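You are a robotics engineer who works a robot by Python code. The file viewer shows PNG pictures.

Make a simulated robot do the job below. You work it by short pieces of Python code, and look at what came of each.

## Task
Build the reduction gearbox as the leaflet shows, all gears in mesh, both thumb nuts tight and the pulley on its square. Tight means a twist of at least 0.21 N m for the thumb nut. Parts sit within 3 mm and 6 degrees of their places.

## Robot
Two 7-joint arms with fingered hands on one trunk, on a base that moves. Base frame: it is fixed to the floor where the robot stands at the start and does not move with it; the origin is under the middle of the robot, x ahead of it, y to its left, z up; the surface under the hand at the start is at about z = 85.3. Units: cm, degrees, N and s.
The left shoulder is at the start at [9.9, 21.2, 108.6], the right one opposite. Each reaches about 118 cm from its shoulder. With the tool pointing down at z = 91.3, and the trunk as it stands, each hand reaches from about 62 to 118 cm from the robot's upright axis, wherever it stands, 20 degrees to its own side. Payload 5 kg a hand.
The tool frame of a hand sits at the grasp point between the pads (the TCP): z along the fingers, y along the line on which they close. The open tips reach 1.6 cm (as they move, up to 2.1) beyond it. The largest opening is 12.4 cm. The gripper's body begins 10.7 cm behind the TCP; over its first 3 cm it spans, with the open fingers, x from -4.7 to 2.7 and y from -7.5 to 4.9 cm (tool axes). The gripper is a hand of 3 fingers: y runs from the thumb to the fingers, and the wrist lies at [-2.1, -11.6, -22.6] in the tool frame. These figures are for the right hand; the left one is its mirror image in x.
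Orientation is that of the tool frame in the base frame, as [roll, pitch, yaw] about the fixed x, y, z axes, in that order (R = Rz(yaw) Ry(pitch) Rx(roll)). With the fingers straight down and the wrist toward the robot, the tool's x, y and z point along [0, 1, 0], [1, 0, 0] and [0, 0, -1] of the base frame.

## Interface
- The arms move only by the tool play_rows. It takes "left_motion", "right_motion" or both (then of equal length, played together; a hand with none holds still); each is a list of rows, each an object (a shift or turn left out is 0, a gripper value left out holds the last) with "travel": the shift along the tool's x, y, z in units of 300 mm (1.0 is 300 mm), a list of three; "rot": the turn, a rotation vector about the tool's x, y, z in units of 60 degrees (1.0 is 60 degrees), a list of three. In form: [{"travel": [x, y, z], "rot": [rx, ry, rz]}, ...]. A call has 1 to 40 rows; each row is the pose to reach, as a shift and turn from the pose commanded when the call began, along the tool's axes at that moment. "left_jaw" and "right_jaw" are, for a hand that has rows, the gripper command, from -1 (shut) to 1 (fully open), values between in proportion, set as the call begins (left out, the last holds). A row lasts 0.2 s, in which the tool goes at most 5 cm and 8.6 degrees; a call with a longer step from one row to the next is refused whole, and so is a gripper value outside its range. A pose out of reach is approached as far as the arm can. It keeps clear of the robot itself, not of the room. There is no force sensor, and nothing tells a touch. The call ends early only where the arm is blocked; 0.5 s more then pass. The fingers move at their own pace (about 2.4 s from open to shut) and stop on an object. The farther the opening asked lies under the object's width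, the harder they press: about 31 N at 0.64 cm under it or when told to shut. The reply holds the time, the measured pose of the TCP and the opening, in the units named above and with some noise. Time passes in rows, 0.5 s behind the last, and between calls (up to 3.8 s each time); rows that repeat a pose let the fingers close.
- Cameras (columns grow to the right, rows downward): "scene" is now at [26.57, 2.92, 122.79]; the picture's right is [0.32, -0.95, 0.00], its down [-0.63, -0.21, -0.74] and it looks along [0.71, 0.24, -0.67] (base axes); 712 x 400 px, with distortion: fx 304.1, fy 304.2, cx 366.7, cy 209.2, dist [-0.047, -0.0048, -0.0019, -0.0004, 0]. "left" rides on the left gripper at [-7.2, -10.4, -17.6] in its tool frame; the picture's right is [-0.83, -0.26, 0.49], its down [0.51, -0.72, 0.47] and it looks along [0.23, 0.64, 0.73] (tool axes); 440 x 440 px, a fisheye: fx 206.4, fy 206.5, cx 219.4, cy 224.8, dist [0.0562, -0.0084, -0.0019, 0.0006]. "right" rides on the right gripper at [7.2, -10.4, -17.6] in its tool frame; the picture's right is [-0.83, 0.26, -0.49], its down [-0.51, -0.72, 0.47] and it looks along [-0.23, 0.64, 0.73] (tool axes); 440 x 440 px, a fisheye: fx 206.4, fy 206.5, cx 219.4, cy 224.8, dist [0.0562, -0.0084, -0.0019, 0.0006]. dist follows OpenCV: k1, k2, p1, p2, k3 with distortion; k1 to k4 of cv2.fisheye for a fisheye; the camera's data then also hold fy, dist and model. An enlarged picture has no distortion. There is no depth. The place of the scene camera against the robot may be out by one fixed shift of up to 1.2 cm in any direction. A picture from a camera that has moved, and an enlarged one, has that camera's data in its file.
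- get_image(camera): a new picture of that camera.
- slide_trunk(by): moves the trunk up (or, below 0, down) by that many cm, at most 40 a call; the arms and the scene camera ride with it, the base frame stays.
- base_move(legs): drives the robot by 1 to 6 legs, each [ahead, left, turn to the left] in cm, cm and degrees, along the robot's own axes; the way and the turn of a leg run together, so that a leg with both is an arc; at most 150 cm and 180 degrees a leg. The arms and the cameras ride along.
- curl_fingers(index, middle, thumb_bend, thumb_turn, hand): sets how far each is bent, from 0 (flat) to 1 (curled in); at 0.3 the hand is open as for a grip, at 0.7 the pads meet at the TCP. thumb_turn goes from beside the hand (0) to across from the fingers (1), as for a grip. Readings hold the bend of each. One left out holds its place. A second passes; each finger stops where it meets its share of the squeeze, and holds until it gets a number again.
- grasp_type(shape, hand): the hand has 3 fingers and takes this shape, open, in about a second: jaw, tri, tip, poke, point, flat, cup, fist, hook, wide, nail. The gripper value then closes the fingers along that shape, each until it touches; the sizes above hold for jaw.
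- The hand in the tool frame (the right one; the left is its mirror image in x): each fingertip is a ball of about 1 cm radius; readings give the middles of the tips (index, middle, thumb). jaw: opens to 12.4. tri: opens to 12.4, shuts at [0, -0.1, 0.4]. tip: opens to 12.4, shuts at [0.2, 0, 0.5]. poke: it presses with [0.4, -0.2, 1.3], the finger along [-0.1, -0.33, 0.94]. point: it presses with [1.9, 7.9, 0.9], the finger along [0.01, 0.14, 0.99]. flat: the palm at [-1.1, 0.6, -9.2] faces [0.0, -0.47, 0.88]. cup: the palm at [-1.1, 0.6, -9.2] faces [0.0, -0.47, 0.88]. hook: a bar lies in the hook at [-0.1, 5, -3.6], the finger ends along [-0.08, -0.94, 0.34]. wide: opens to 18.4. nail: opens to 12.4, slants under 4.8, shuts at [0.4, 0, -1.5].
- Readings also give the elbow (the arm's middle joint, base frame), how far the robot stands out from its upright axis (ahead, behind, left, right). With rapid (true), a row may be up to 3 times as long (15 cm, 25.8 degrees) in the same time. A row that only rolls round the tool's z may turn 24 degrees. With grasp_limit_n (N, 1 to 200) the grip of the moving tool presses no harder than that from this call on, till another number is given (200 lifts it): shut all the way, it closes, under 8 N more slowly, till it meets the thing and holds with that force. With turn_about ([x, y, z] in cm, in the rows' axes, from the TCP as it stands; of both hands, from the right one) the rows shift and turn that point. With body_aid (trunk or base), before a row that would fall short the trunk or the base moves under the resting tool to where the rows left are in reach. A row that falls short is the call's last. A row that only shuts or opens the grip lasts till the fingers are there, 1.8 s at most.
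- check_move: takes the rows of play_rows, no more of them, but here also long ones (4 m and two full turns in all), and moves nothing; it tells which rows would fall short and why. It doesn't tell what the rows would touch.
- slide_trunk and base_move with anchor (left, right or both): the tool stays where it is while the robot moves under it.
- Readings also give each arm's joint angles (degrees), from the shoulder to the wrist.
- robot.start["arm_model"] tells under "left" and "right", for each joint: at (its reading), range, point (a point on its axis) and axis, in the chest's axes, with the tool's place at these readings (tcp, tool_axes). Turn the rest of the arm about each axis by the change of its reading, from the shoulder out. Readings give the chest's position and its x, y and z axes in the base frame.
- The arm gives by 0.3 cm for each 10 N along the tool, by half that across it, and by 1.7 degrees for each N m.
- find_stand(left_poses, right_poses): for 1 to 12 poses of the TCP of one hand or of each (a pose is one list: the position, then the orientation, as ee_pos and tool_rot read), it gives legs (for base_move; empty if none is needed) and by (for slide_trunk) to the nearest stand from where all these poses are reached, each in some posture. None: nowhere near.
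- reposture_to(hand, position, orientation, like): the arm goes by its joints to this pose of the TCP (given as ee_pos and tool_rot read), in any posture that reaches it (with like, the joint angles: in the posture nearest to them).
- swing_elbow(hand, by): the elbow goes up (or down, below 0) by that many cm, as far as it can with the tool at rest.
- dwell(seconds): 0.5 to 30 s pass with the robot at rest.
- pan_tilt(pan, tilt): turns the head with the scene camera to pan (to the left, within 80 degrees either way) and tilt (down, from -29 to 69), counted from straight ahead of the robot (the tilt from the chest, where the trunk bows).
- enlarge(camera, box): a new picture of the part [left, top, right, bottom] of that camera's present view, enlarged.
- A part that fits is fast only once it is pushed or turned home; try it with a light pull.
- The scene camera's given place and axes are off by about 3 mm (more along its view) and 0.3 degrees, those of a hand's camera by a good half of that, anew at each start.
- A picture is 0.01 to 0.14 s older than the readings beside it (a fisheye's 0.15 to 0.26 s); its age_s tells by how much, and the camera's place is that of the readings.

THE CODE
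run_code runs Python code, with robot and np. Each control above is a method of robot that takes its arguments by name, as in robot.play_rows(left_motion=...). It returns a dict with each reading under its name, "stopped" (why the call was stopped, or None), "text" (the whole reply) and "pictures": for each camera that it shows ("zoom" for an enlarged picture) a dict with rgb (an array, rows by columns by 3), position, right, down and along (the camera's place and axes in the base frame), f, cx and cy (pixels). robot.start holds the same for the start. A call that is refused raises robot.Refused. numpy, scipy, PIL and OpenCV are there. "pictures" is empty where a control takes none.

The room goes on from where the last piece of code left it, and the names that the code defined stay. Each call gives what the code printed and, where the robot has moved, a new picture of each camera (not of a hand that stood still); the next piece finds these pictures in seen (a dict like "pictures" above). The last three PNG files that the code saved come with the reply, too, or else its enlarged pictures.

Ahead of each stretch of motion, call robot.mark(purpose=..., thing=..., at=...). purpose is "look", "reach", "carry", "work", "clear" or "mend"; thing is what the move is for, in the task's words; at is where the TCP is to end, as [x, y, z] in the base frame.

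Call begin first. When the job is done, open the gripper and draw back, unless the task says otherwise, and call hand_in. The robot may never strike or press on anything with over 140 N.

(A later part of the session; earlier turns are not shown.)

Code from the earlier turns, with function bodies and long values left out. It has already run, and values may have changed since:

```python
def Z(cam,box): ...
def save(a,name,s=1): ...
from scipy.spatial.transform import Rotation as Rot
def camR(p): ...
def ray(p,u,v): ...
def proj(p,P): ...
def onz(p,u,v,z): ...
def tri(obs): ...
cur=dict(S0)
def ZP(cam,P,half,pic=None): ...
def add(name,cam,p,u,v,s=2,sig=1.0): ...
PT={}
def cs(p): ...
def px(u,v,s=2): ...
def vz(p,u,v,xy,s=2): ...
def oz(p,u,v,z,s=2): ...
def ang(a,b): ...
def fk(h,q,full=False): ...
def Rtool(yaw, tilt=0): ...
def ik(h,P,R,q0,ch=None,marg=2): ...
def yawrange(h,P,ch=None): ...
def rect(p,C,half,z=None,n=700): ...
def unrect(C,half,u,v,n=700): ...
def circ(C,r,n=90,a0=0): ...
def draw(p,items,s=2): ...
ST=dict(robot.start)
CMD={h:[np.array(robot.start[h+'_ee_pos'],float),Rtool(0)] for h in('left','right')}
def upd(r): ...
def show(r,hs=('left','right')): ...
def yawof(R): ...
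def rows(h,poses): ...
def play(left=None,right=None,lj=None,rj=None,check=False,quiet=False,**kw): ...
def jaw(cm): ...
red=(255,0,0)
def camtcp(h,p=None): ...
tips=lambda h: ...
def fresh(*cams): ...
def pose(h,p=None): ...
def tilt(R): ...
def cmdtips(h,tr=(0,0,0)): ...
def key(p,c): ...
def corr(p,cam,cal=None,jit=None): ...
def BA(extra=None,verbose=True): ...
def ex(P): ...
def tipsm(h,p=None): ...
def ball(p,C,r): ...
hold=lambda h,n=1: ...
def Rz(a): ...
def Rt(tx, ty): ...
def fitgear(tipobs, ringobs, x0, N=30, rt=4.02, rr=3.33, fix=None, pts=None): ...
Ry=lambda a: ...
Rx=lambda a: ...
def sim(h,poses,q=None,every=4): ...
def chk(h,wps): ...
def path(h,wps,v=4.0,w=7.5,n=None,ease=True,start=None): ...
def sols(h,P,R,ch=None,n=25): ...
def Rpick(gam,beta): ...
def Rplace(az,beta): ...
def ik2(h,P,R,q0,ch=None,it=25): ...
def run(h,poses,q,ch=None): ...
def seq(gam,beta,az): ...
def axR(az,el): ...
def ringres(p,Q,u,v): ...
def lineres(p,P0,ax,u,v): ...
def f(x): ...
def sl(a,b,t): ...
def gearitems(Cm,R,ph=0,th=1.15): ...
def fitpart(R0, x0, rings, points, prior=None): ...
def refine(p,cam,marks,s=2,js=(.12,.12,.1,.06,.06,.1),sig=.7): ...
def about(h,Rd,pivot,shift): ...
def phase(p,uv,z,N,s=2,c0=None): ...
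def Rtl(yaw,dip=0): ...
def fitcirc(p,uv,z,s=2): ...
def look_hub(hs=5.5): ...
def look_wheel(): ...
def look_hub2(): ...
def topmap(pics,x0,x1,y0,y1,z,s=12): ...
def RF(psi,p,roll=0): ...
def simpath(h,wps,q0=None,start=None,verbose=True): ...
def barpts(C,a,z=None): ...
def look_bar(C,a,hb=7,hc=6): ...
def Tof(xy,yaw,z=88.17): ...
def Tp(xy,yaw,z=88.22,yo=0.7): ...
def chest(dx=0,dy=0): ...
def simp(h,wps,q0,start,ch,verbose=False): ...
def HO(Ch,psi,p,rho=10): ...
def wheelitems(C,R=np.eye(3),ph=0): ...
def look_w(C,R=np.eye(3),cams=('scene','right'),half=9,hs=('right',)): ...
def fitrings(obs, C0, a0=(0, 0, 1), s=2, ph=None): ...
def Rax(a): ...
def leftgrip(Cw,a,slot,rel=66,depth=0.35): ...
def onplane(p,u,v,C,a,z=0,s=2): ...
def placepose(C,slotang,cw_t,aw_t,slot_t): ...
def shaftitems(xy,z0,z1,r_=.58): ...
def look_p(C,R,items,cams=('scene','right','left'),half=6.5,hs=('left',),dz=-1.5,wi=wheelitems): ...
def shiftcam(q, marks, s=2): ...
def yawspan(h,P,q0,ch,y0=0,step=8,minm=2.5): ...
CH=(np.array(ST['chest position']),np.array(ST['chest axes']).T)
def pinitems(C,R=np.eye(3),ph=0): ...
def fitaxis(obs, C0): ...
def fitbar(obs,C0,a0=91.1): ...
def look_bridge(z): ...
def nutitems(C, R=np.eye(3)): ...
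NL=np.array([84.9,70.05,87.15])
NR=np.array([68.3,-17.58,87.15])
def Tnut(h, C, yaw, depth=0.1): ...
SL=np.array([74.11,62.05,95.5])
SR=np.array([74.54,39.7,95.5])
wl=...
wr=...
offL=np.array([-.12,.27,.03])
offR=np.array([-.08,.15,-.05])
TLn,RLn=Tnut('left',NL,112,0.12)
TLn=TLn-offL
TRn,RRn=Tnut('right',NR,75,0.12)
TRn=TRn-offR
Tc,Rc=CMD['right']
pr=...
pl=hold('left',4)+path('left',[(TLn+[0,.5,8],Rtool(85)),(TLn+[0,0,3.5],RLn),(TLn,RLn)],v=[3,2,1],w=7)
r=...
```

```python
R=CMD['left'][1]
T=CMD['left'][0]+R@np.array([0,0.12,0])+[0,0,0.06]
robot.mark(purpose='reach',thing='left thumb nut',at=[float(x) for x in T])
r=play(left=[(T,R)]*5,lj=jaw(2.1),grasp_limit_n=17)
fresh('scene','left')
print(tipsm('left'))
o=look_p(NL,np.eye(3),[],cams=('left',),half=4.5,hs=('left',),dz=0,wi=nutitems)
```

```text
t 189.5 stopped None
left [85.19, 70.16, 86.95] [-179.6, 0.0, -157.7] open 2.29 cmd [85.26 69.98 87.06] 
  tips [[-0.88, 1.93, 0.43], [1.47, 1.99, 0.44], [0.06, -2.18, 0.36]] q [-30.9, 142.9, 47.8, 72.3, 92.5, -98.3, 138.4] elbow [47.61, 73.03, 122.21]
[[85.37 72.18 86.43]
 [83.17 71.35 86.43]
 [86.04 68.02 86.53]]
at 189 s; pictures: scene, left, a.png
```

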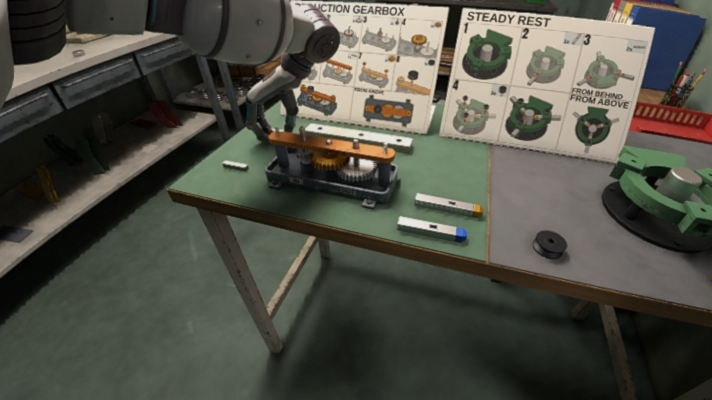

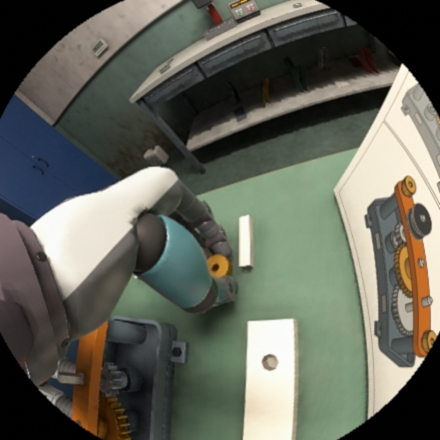

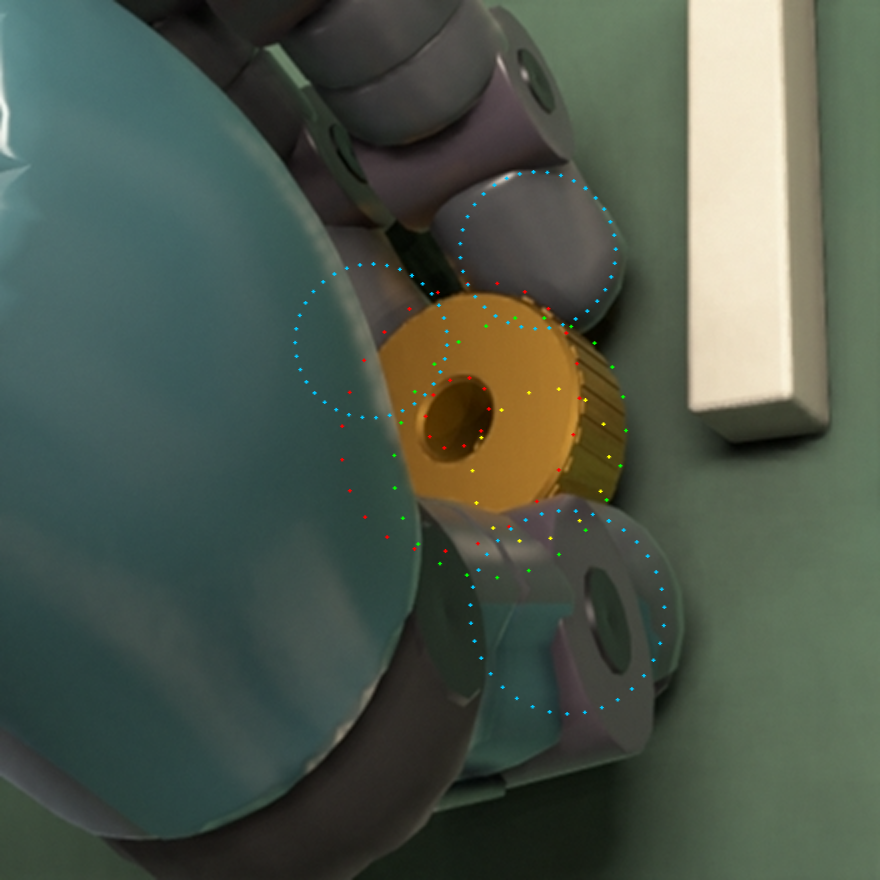

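```python
a,Ra=pose('left')
nutT=Ra.T@(NL-a); print('nut top in tool',nutT)
p0,R0=CMD['left']
Rh=Rtool(120)
Ctop=SL+[0,0,1.88+0.9]
Th=Ctop-Rh@nutT-np.array([0.0,0.18,-0.1])
print(Th)
wps=[(p0+[0,0,2.0],R0),(p0+[-1.2,-0.9,8.0],Rtool(114)),(np.array([79.5,65.9,98.9]),Rtool(117)),(Th,Rh)]
ps=path('left',wps,v=[0.9,3.0,3.0,2.2])
play(left=ps,check=True)
robot.mark(purpose='carry',thing='left thumb nut',at=[float(x) for x in Th])
r=play(left=ps)
fresh('scene','left')
a,Ra=pose('left'); Cn=a+Ra@nutT; print('nut top',Cn)
studitems=lambda S:[(circ(S,.3,10),(255,0,255)),(circ(S-[0,0,1.8],.38,10),(255,0,255))]
o=look_p(Cn,np.eye(3),studitems(SL),cams=('scene','left'),half=4.8,hs=('left',),dz=-1,wi=nutitems)
```

```text
nut top in tool [ 0.36  0.13 -0.27]
[74.48 61.94 98.11]
12 every row is in reach
left fingertips at the last pose, as now bent (base frame): [[74.3, 64.2, 97.7], [72.1, 63.2, 97.6], [75.5, 60.3, 97.8]]
t 192.4 stopped None
left [74.44, 62.31, 98.23] [179.8, -0.1, -150.1] open 2.19 cmd [74.48 61.94 98.11] 
  tips [[-0.78, 1.9, 0.56], [1.5, 2.03, 0.48], [-0.13, -2.34, 0.3]] q [-18.7, 139.3, 50.9, 90.9, 102.7, -111.3, 156.9] elbow [42.61, 75.31, 129.17]
nut top [74.24 62.05 98.27]
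at 192 s; pictures: scene, left, a.png, b.png
```

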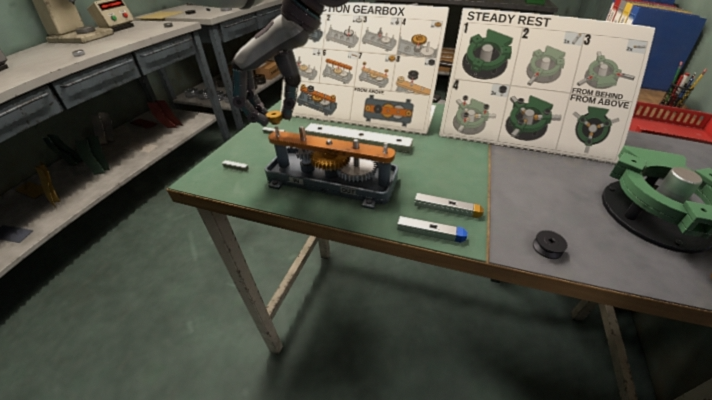

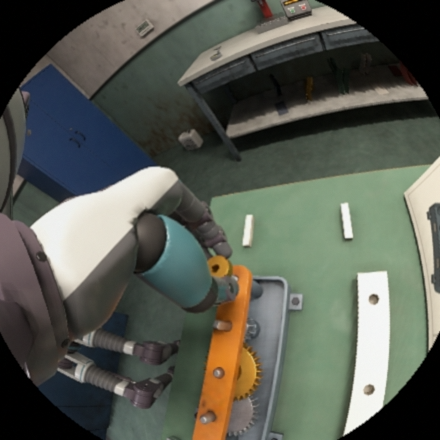

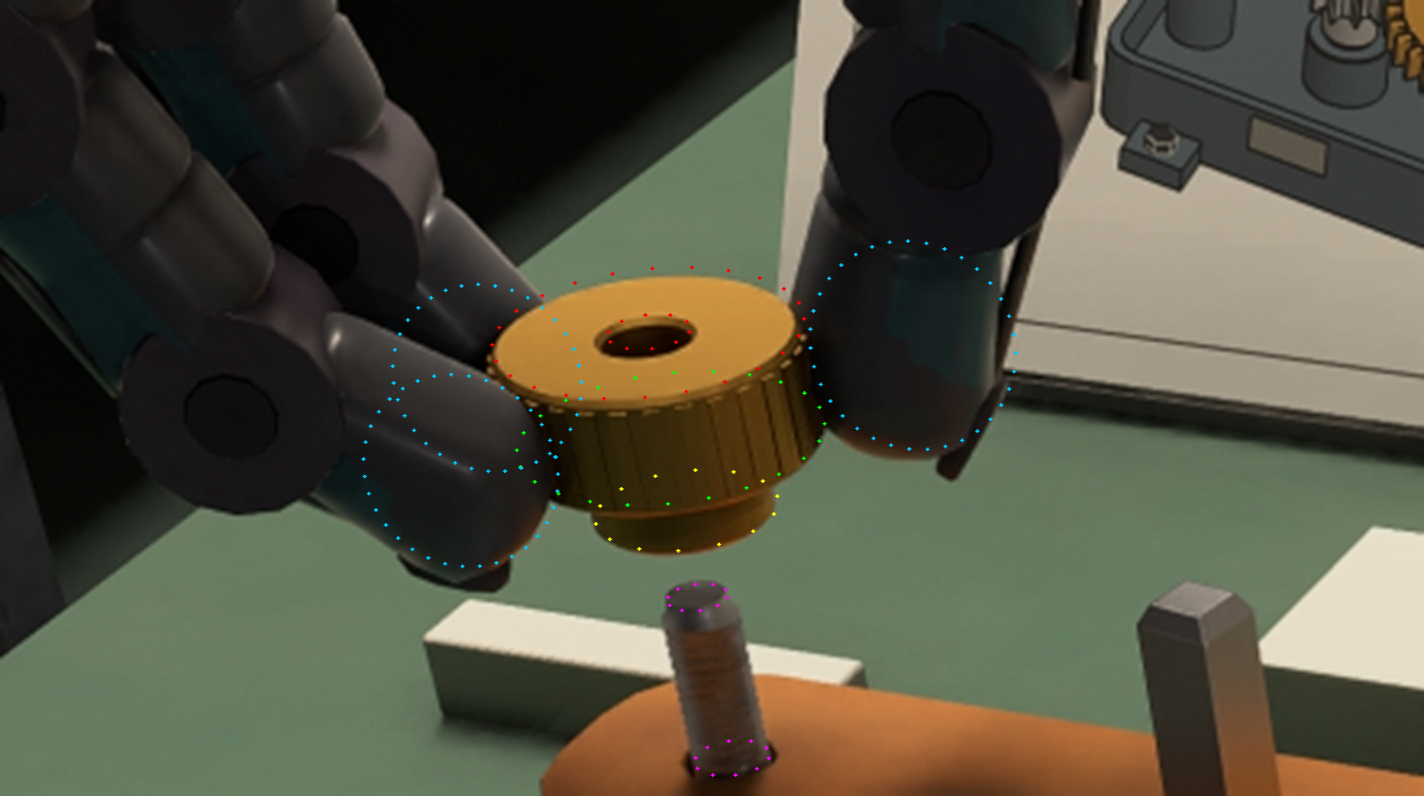

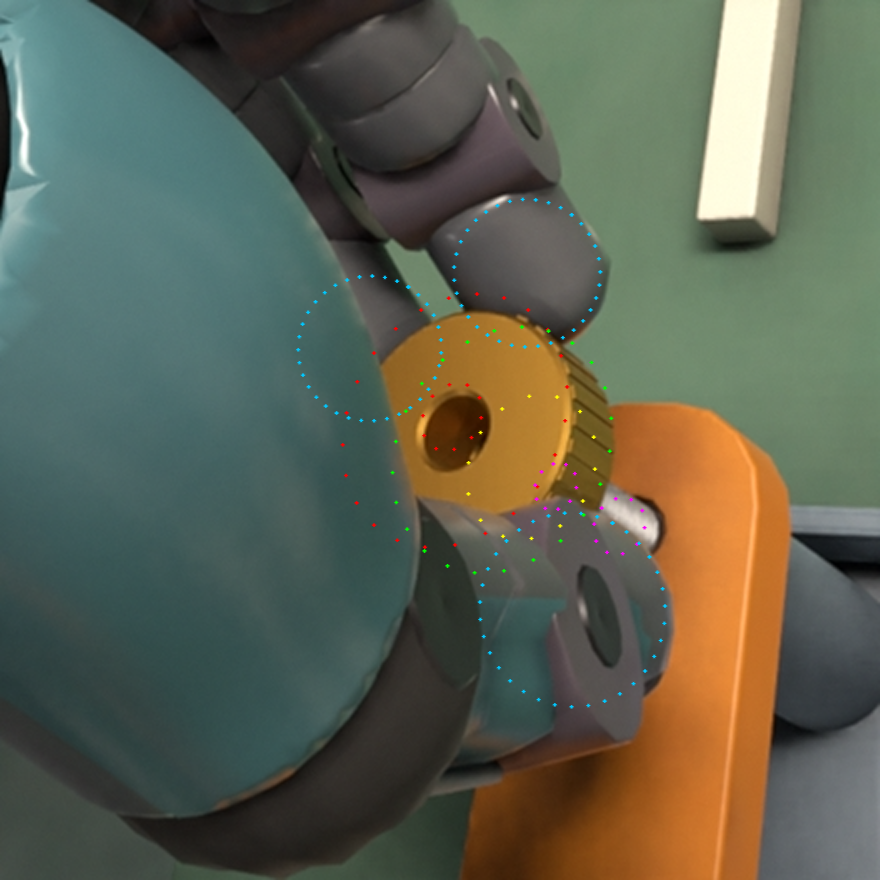

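```python
qs=corr(ZP('scene',[74.11,62.05,96.3],4.6),'scene'); save(draw(qs,studitems(SL)+nutitems(Cn)),'a.png')
ql=corr(ZP('left',[74.11,62.05,95.6],3.0),'left'); save(draw(ql,[(circ(SL-[0,0,1.8],.48,16),(255,0,255))]+nutitems(Cn)[:2]),'b.png')
qw=corr(ZP('left',[74.2,56.5,95],8.5),'left'); save(draw(qw,[(circ(SL-[0,0,1.8],.48,16),(255,0,255)),(np.array([PT['tIN'],PT['tMID'],PT['tOUT']]),red),(circ(PT['tMID'],.4,10),red)]+nutitems(Cn)[:2]),'c.png')
```

```text
at 192 s; pictures: a.png, b.png, c.png
```

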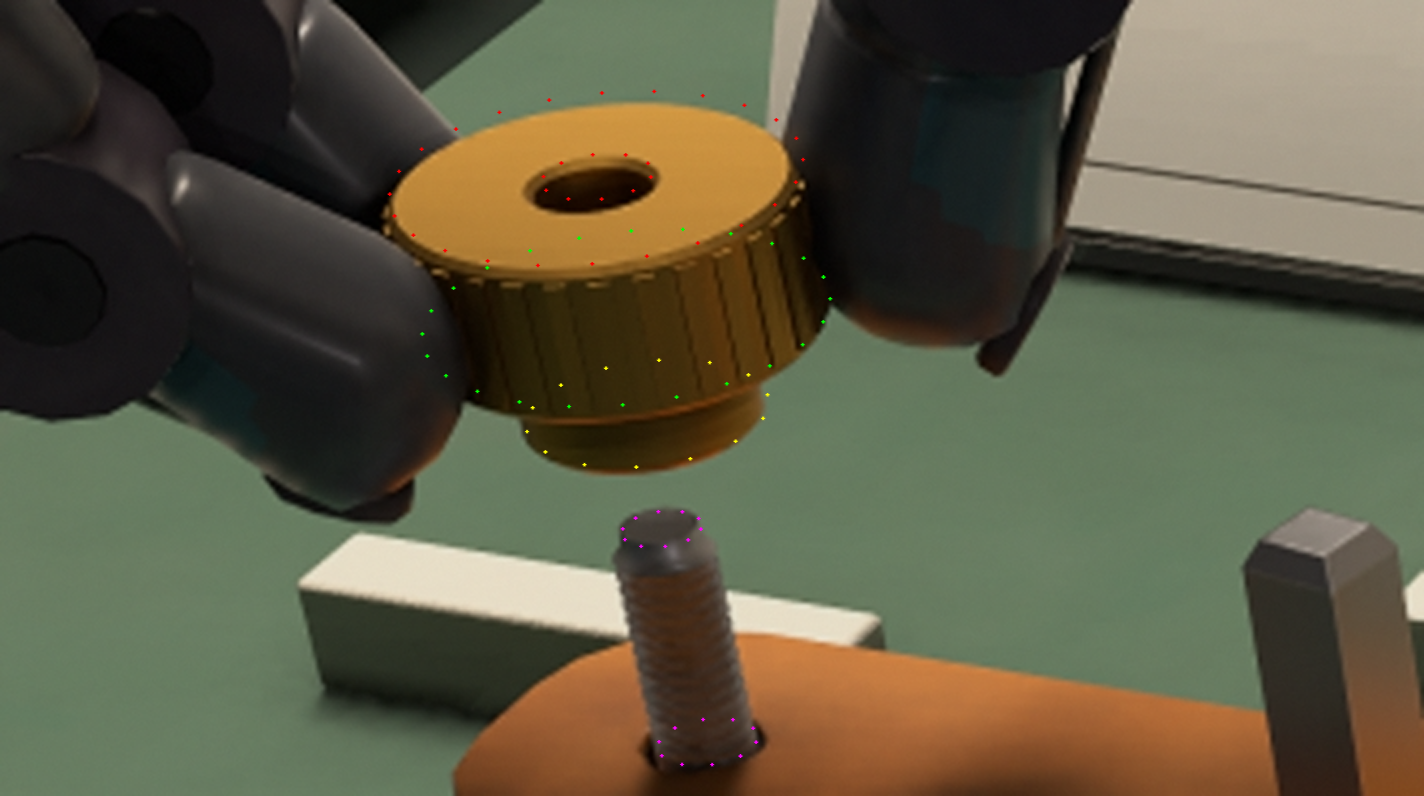

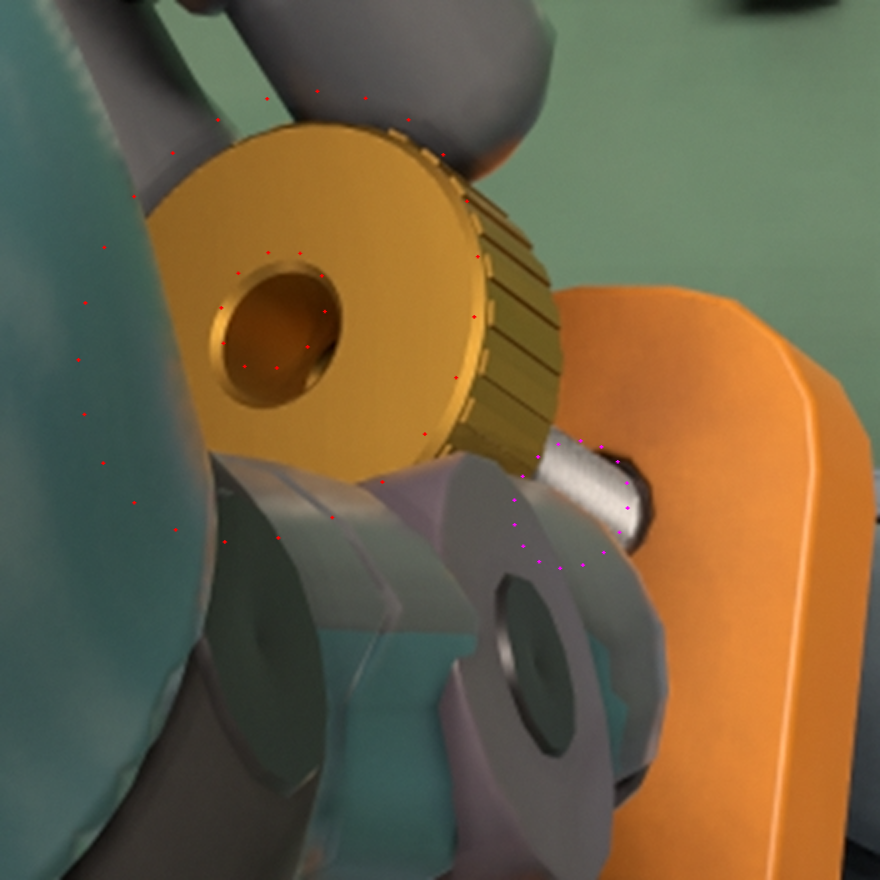

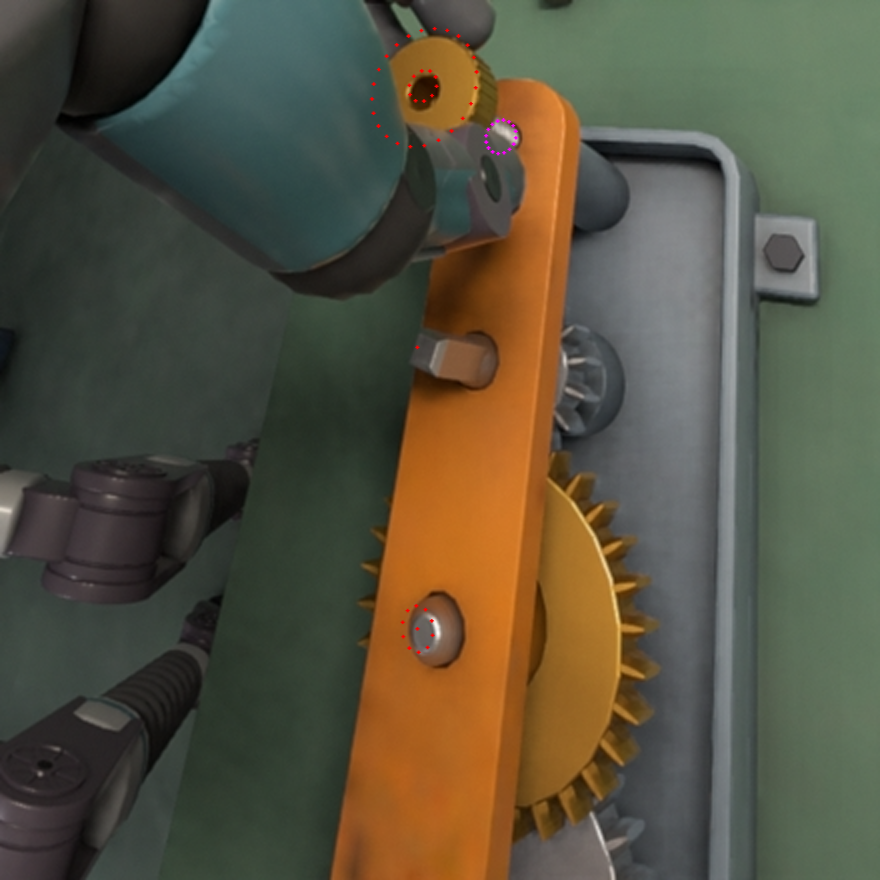

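```python
qs2=shiftcam(qs,{'studL':(659,526),'tIN':(1316,534)})
ql2=shiftcam(ql,{tuple(SL-[0,0,1.8]):(596,508)})
obs=[(qs2,0,.5,[(525,192),(560,165),(605,156),(645,163),(658,178),(630,203),(580,213),(540,208)]),
     (qs2,0,1.43,[(393,205),(420,165),(480,130),(560,108),(650,103),(730,118),(780,150),(785,180),(730,228),(640,260),(540,270),(450,255)]),
     (qs2,-1.88,.9,[(525,432),(560,462),(625,473),(700,460),(750,432)]),
     (ql2,0,.5,[(210,347),(228,290),(285,260),(328,275),(342,320),(320,380),(265,408),(225,390)]),
     (ql2,0,1.43,[(150,212),(220,150),(310,124),(400,148),(455,215),(472,300),(455,390),(415,452)])]
Cm,am=fitrings(obs,Cn)
print('bottom',Cm-1.88*am,'stud',SL, 'nutT', Ra.T@(Cm-a))
```

```text
turn [ 0.   -0.02  0.02] [-0.1  0.1  0.1 -0.1]
turn [-0.07  0.45 -0.01] [-0. -0.]
C [74.09 61.95 98.28] axis [0.01 0.01 1.  ] tilt 0.4 rms 0.023
bottom [74.08 61.93 96.4 ] stud [74.11 62.05 95.5 ] nutT [ 0.54  0.11 -0.28]
at 192 s; pictures: none, as the robot has not moved
```

```python
p0,R0=CMD['left']
d=np.array([0.03,0.11,0])
T1=p0+d+[0,0,-1.3]
robot.mark(purpose='carry',thing='left thumb nut onto its stud',at=[float(x) for x in T1])
r=play(left=[(p0+d+[0,0,-.35],R0),(p0+d+[0,0,-.75],R0),(p0+d+[0,0,-1.05],R0),(T1,R0)])
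fresh('scene','left')
Cn=np.array([74.11,62.05,98.28-1.3])
def looknut(S,ztop,h='left',half=4.6,hl=3.0):
    C=np.array([S[0],S[1],ztop])
    qs=corr(ZP('scene',[S[0],S[1],ztop-1.0],half),'scene'); save(draw(qs,nutitems(C)+[(circ(S-[0,0,1.8],.48,12),(255,0,255))]),'a.png')
    ql=corr(ZP(h,[S[0],S[1],ztop-.5],hl),h); save(draw(ql,[(circ(S-[0,0,1.8],.48,16),(255,0,255))]+nutitems(C)[:2]),'b.png')
    return qs,ql
qs,ql=looknut(SL,Cn[2])
```

```text
t 193.8 stopped None
left [74.45, 62.31, 96.85] [179.8, -0.1, -150.1] open 2.19 cmd [74.51 62.05 96.81] 
  tips [[-0.78, 1.9, 0.56], [1.52, 2.01, 0.48], [-0.13, -2.34, 0.3]] q [-19.3, 139.1, 50.4, 91.4, 102.4, -110.4, 157.4] elbow [42.73, 75.2, 128.88]
at 194 s; pictures: scene, left, a.png, b.png
```

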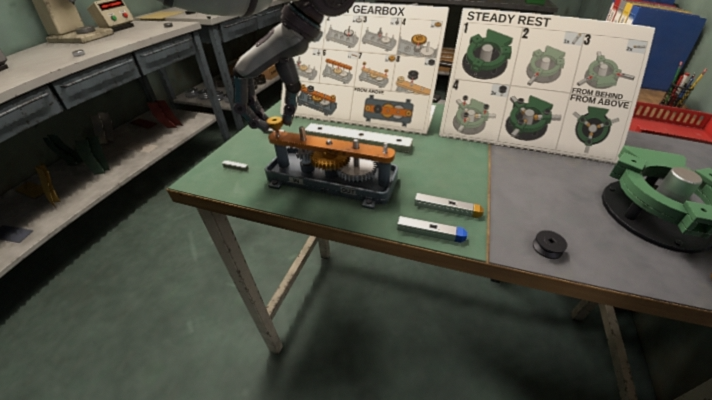

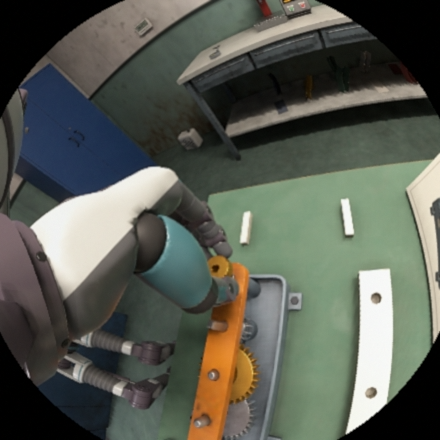

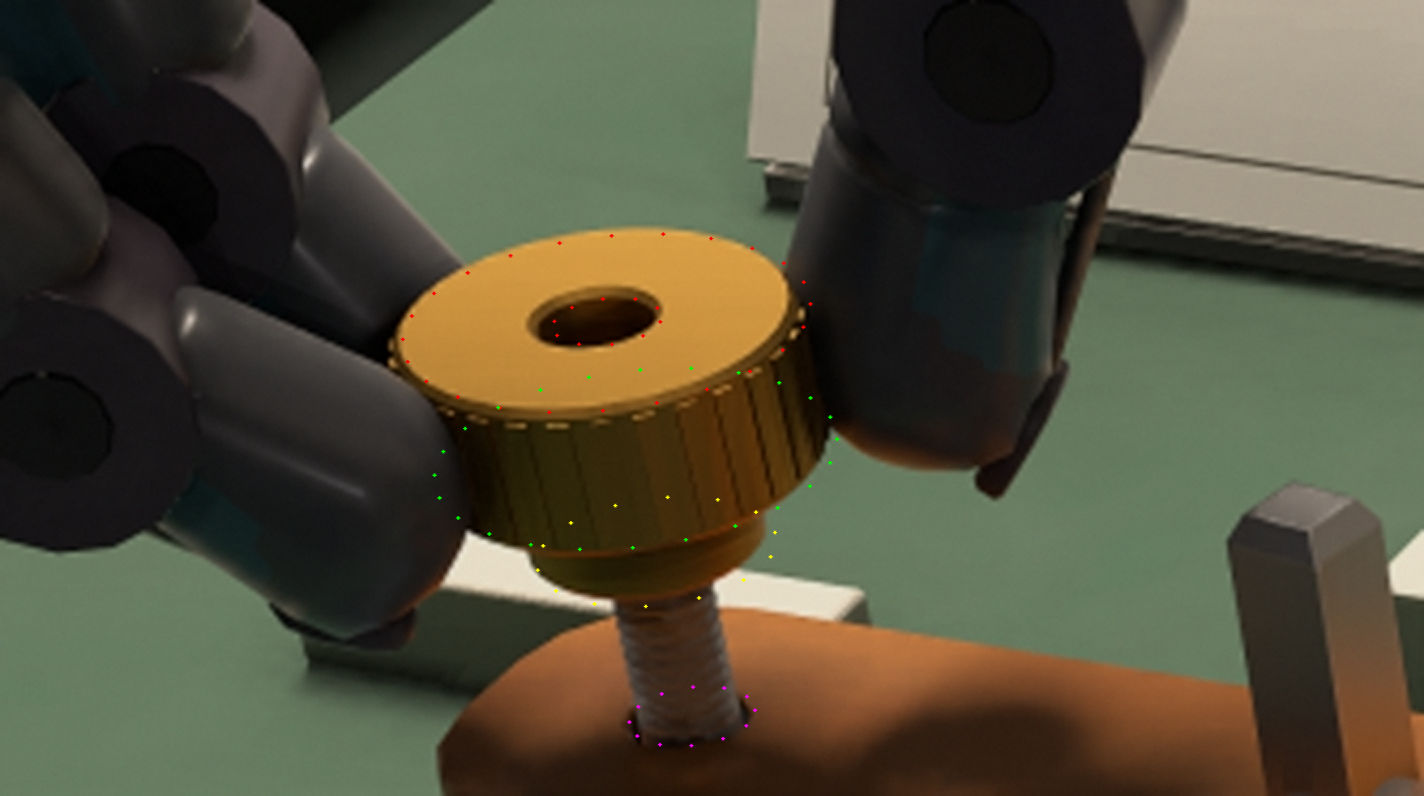

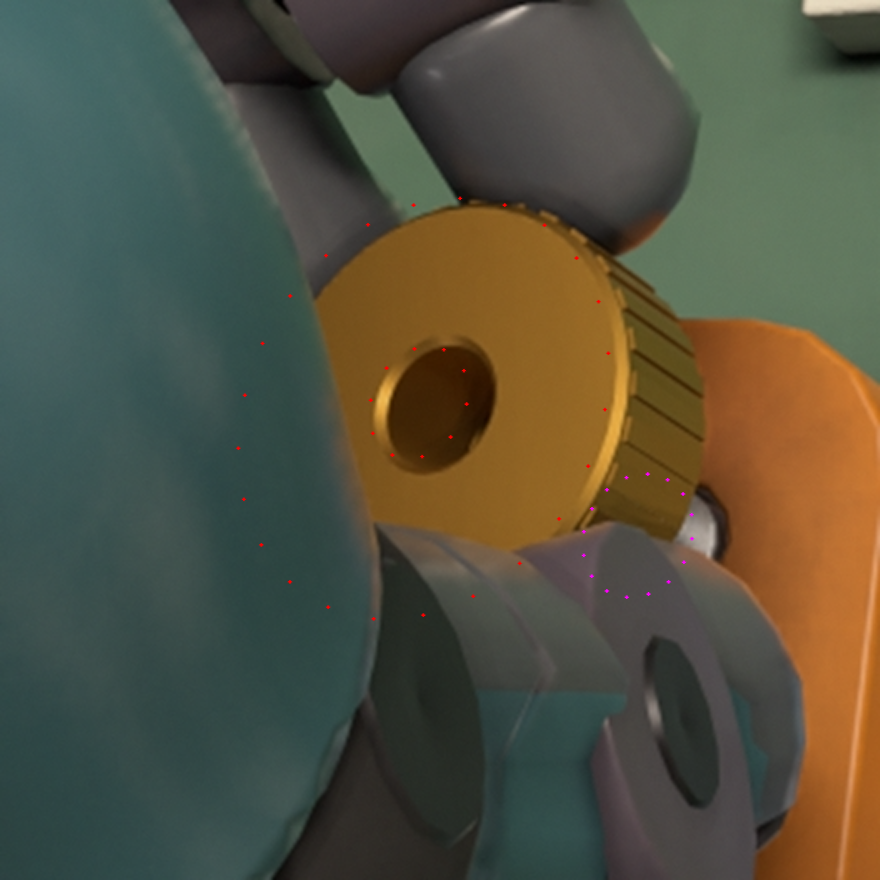

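```python
Ra=Rtool(120); aa=np.array([74.48,62.38,96.87])
Pk=onplane(qs,*px(50,425,2),aa+Ra@np.array([2.4,0,0]),Ra[:,0]) if True else None
print(Pk,Ra.T@(Pk-aa))
nT=np.array([0.47,-0.08,0])
def spin(h,nT,dyaw,dz,step=20,ease=True):
    # poses that turn the hand about the nut's axis (nT in the tool frame); dyaw<0 is clockwise from above
    p0,R0=CMD[h]; piv=p0+R0@nT
    N=int(np.ceil(abs(dyaw)/step+(0.9 if ease else 0))); w=np.ones(N)
    if ease and N>=3: w[0]=.6; w[-1]=.5
    u=np.cumsum(w)/w.sum()
    out=[]
    for s in u:
        R=R0@Rot.from_euler('z',-dyaw*s,degrees=True).as_matrix()
        out.append((piv-R@nT+[0,0,dz*s],R))
    return out
ps=spin('left',nT,-270,-.25)
print(len(ps),np.degrees(np.arctan2(ps[-1][1][1,1],ps[-1][1][0,1])))
play(left=ps,check=True)
print(CH)
Q,w_,e=run('left',ps,np.array(ST['left_joint angles']),CH); print(np.round(Q),w_,e)
```

```text
[70.65 64.21 99.04] [ 2.4   3.49 -2.17]
15 -149.99999999999997
15 left hand would fall short: row 10, 11, 12, 13, 14, 15 (row 10: joint 2, 7 at its end (1 is at the shoulder); short by 0.1 cm and 152.0 degrees; another posture of the arm reaches the last pose; with body_aid the robot looks for a place from which the rows are in reach)
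left fingertips at the last pose, as now bent (base frame): [[71.7, 62.1, 96.0], [72.8, 60.0, 96.0], [75.7, 63.6, 96.2]]
(array([  8.2 ,  25.16, 110.12]), array([[ 0.81,  0.  ,  0.59],
       [-0.  ,  1.  , -0.  ],
       [-0.59,  0.  ,  0.81]]))
[[ -16.  139.   47.   95.   98. -105.  149.]
 [ -14.  136.   47.  102.   89.  -99.  135.]
 [ -12.  132.   47.  108.   81.  -92.  120.]
 [ -10.  127.   47.  112.   74.  -84.  105.]
 [  -9.  121.   47.  115.   71.  -74.   87.]
 [  -8.  116.   48.  115.   73.  -64.   66.]
 [  -9.  112.   48.  113.   82.  -55.   40.]
 [ -11.  111.   51.  108.   97.  -51.   11.]
 [ -16.  111.   55.  103.  114.  -53.  -19.]
 [ -22.  113.   60.   96.  127.  -61.  -45.]
 [ -27.  117.   65.   89.  135.  -72.  -65.]
 [ -31.  121.   68.   83.  139.  -84.  -83.]
 [ -33.  126.   69.   77.  139.  -96.  -99.]
 [ -33.  130.   67.   74.  138. -105. -115.]
 [ -32.  133.   64.   73.  137. -109. -124.]] 6.2 0.01
at 194 s; pictures: scene
```

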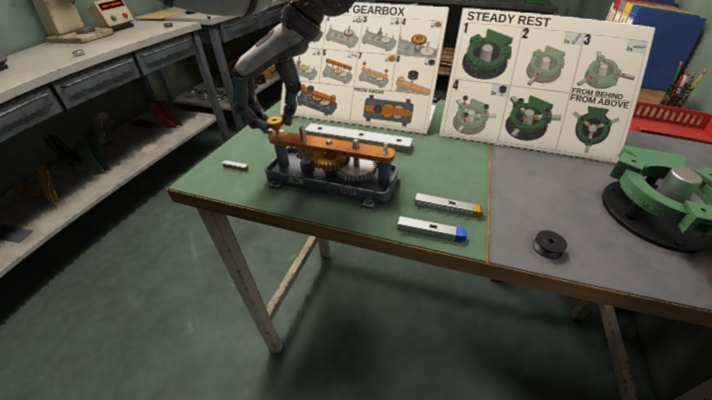

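```python
Pk=onplane(qs,50,425,aa+Ra@np.array([2.4,0,0]),Ra[:,0])
print(Pk,Ra.T@(Pk-aa))
def rows(h,poses):
    p0,R0=CMD[h]; out=[]; prev=np.zeros(3)
    for p,R in poses:
        v=Rot.from_matrix(R0.T@R).as_rotvec(); n=np.linalg.norm(v)
        if n>1e-6:
            c=[v/n*(n+2*np.pi*k) for k in(-1,0,1)]; v=min(c,key=lambda x:np.linalg.norm(x-prev))
        prev=v
        out.append({'travel':(R0.T@(p-p0)/30).tolist(),'rot':(np.degrees(v)/60).tolist()})
    return out
print([np.round(x['rot'],2).tolist() for x in rows('left',ps)])
r=play(left=ps,check=True)
```

```text
[70.55 64.39 97.43] [ 2.4   3.71 -0.56]
[[-0.0, -0.0, 0.19], [0.0, -0.0, 0.51], [0.0, -0.0, 0.83], [0.0, 0.0, 1.15], [0.0, 0.0, 1.47], [-0.0, -0.0, 1.79], [0.0, -0.0, 2.11], [-0.0, -0.0, 2.43], [0.0, 0.0, 2.74], [-0.0, -0.0, 3.06], [-0.0, -0.0, 3.38], [-0.0, -0.0, 3.7], [-0.0, -0.0, 4.02], [0.0, -0.0, 4.34], [0.0, -0.0, 4.5]]
15 every row is in reach
left fingertips at the last pose, as now bent (base frame): [[71.7, 62.1, 96.0], [72.8, 60.0, 96.0], [75.7, 63.6, 96.2]]
at 194 s; pictures: scene
```

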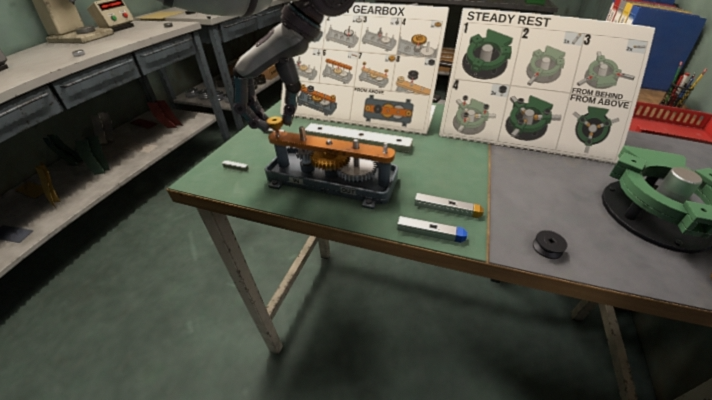

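```python
ps=spin('left',nT,-270,-.12,step=13)
ps=[(p+[0,0,-0.15*min(1,(i+1)/2)],R) for i,(p,R) in enumerate(ps)]
robot.mark(purpose='work',thing='left thumb nut',at=[float(x) for x in ps[-1][0]])
r=play(left=ps)
fresh('scene','left')
qs,ql=looknut(SL,96.75)
```

```text
t 198.6 stopped None
left [73.71, 62.34, 96.41] [179.6, -0.5, -60.0] open 1.96 cmd [73.84 62.11 96.54] 
  tips [[-0.99, 1.79, 0.53], [1.56, 2.05, 0.54], [-0.17, -2.37, 0.46]] q [-34.2, 131.3, 69.6, 73.1, 134.9, -110.4, -122.7] elbow [42.36, 80.27, 119.06]
at 199 s; pictures: scene, left, a.png, b.png
```

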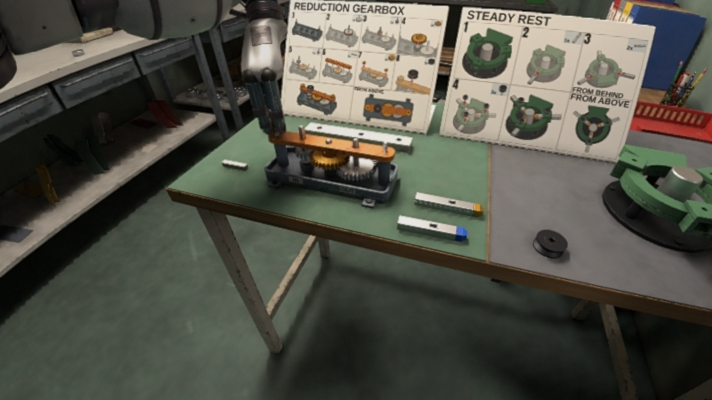

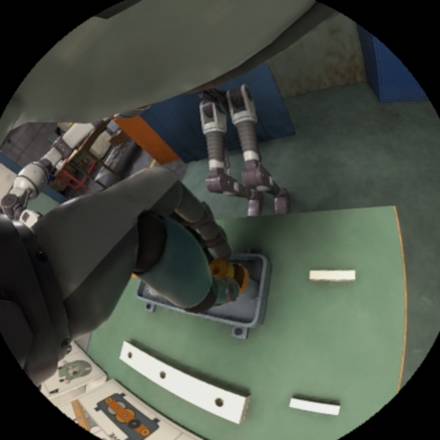

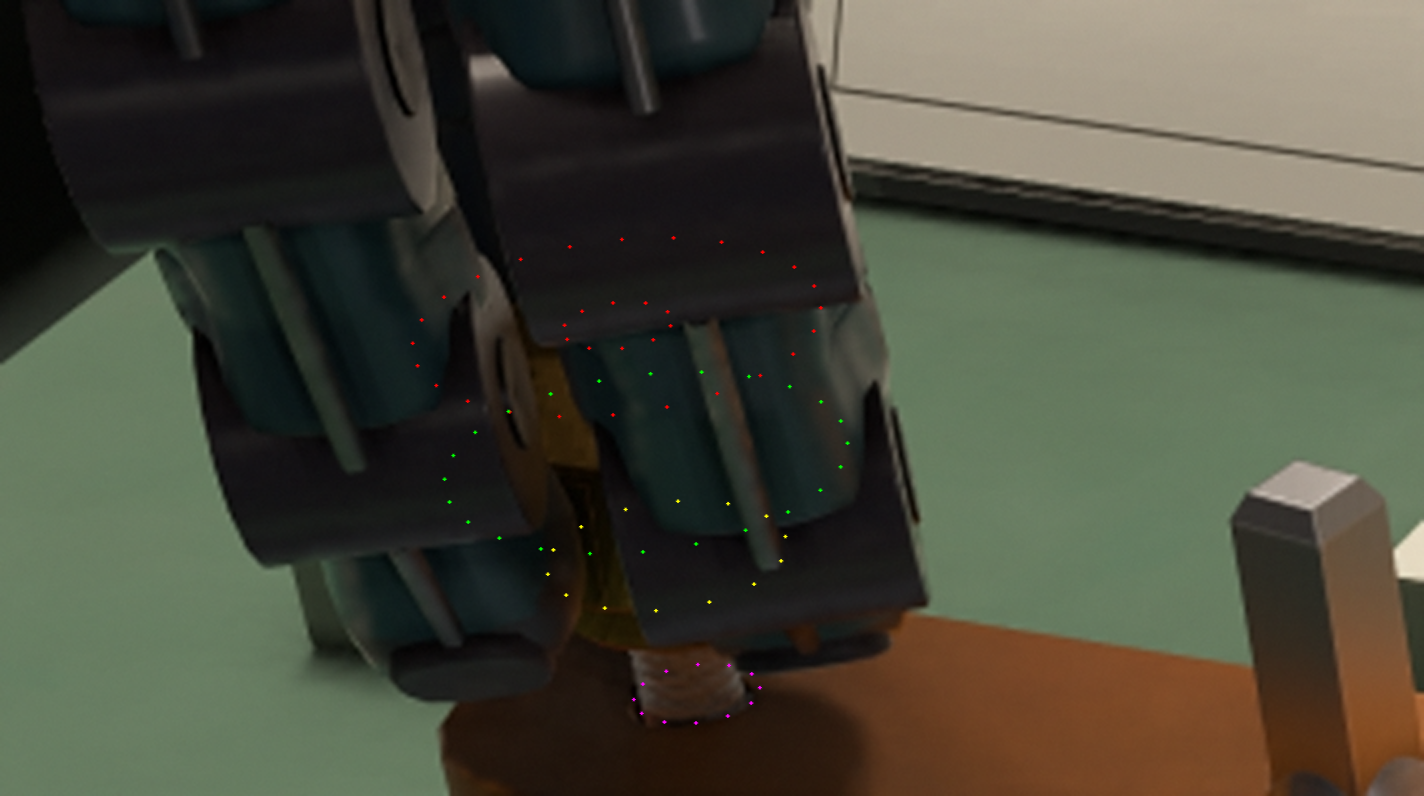

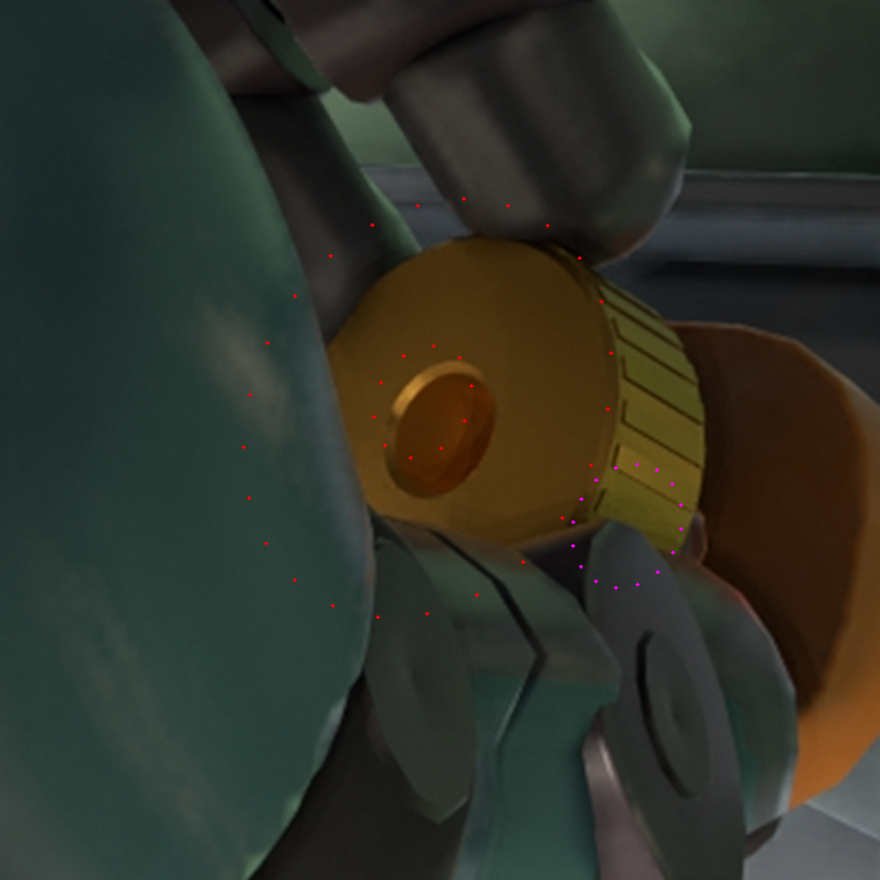

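```python
obs=[(ql,0,.5,[(386,455),(398,400),(425,370),(457,361),(485,374),(496,410),(483,457),(455,487),(423,497),(395,483)]),
     (ql,0,1.43,[(333,345),(380,282),(430,248),(490,238),(545,252),(590,300),(610,370),(606,440),(585,495)]),
     (ql,-1.1,1.5,[(675,335),(698,385),(705,440),(698,505),(683,548)]),
     (qs,0,1.43,[(555,465),(595,469)]),(qs,-1.88,.9,[(582,637),(610,647),(640,651)])]
Cm,am=fitrings(obs,np.array([74.1,62,96.5]))
z1=ZP('left',[74.11,62.05,96.2],1.9); save(np.clip((z1['rgb']/255.)**.6*300,0,255).astype(np.uint8),'b.png',2)
z2=ZP('scene',[74.11,62.05,95.2],3.0); save(np.clip((z2['rgb']/255.)**.6*300,0,255).astype(np.uint8),'a.png',2)
```

```text
C [74.18 62.   96.36] axis [-0.03 -0.11  0.99] tilt 6.5 rms 0.014
at 199 s; pictures: b.png, a.png
```

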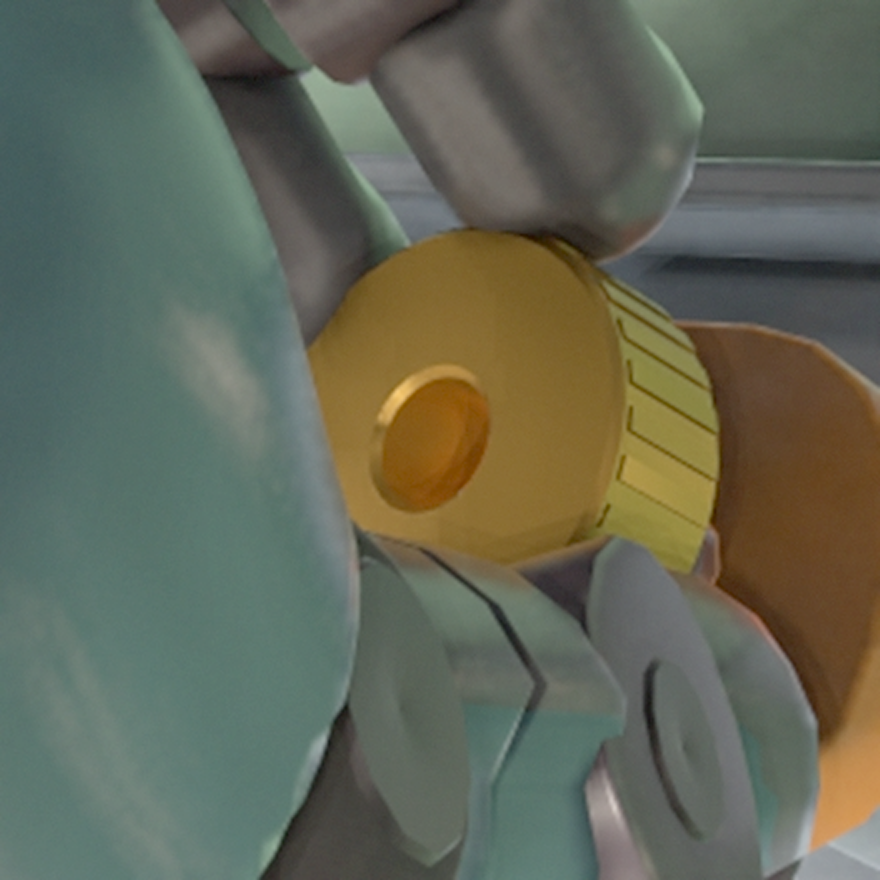

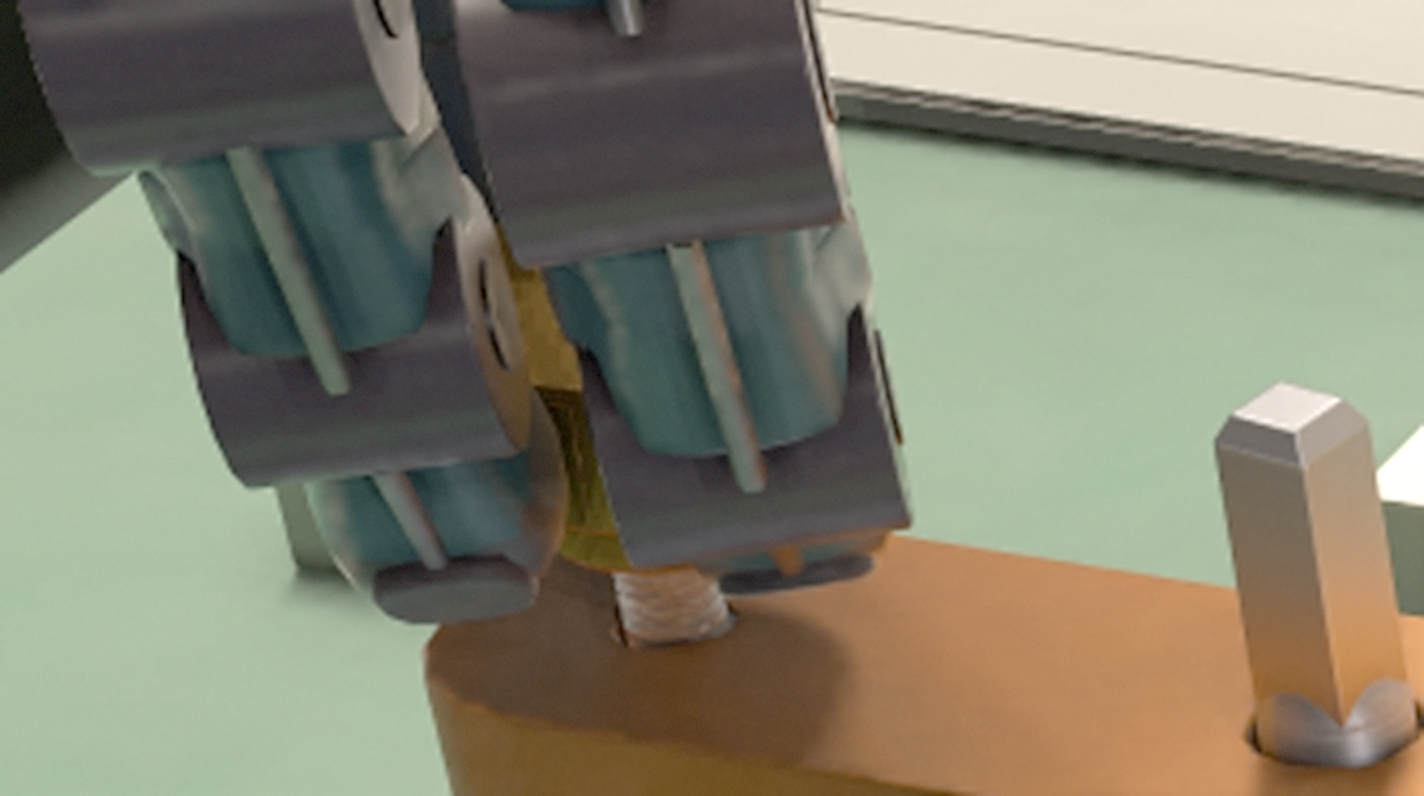

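```python
ps=spin('left',nT,270,-.3,step=23)
N=len(ps)
lift=np.interp(np.arange(N),[0,1,6,9,N-1],[0.35,0.7,0.7,0.2,0])
ps=hold('left',1)+[(p+[0,0,l],R) for (p,R),l in zip(ps,lift)]
robot.mark(purpose='work',thing='left thumb nut (wind back for the next stroke)',at=[float(x) for x in ps[-1][0]])
r=play(left=ps,lj=jaw(3.7))
fresh('scene','left')
qs,ql=looknut(SL,96.4)
```

```text
Traceback (most recent call last):
  File "code154", line 6, in <module>
    r=play(left=ps,lj=jaw(3.7))
  File "code13", line 69, in play
    r=upd(robot.play_rows(**a,**kw))
          ~~~~~~~~~~~~~~~^^^^^^^^^^
Refused: row 2 steps farther than a row can; nothing moved
at 199 s; pictures: scene
```

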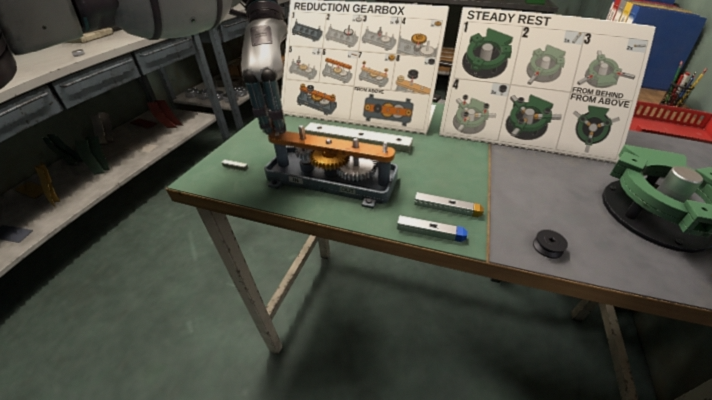

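```python
ps=spin('left',nT,270,0,step=23)
N=len(ps)
lift=np.interp(np.arange(N),[0,4,N-1],[0.55,0.55,-0.25])
p0,R0=CMD['left']
ps=[(p0,R0),(p0+[0,0,.55],R0)]+[(p+[0,0,l],R) for (p,R),l in zip(ps,lift)]
print([round(float(np.linalg.norm(a[0]-b[0])),2) for a,b in zip(ps[:-1],ps[1:])])
r=play(left=ps,lj=jaw(3.7))
fresh('scene','left')
qs,ql=looknut(SL,96.4)
```

```text
[0.55, 0.11, 0.18, 0.18, 0.18, 0.18, 0.21, 0.21, 0.21, 0.21, 0.21, 0.21, 0.21, 0.14]
Traceback (most recent call last):
  File "code155", line 7, in <module>
    r=play(left=ps,lj=jaw(3.7))
  File "code13", line 69, in play
    r=upd(robot.play_rows(**a,**kw))
          ~~~~~~~~~~~~~~~^^^^^^^^^^
Refused: row 8 steps farther than a row can; nothing moved
at 199 s; pictures: scene
```

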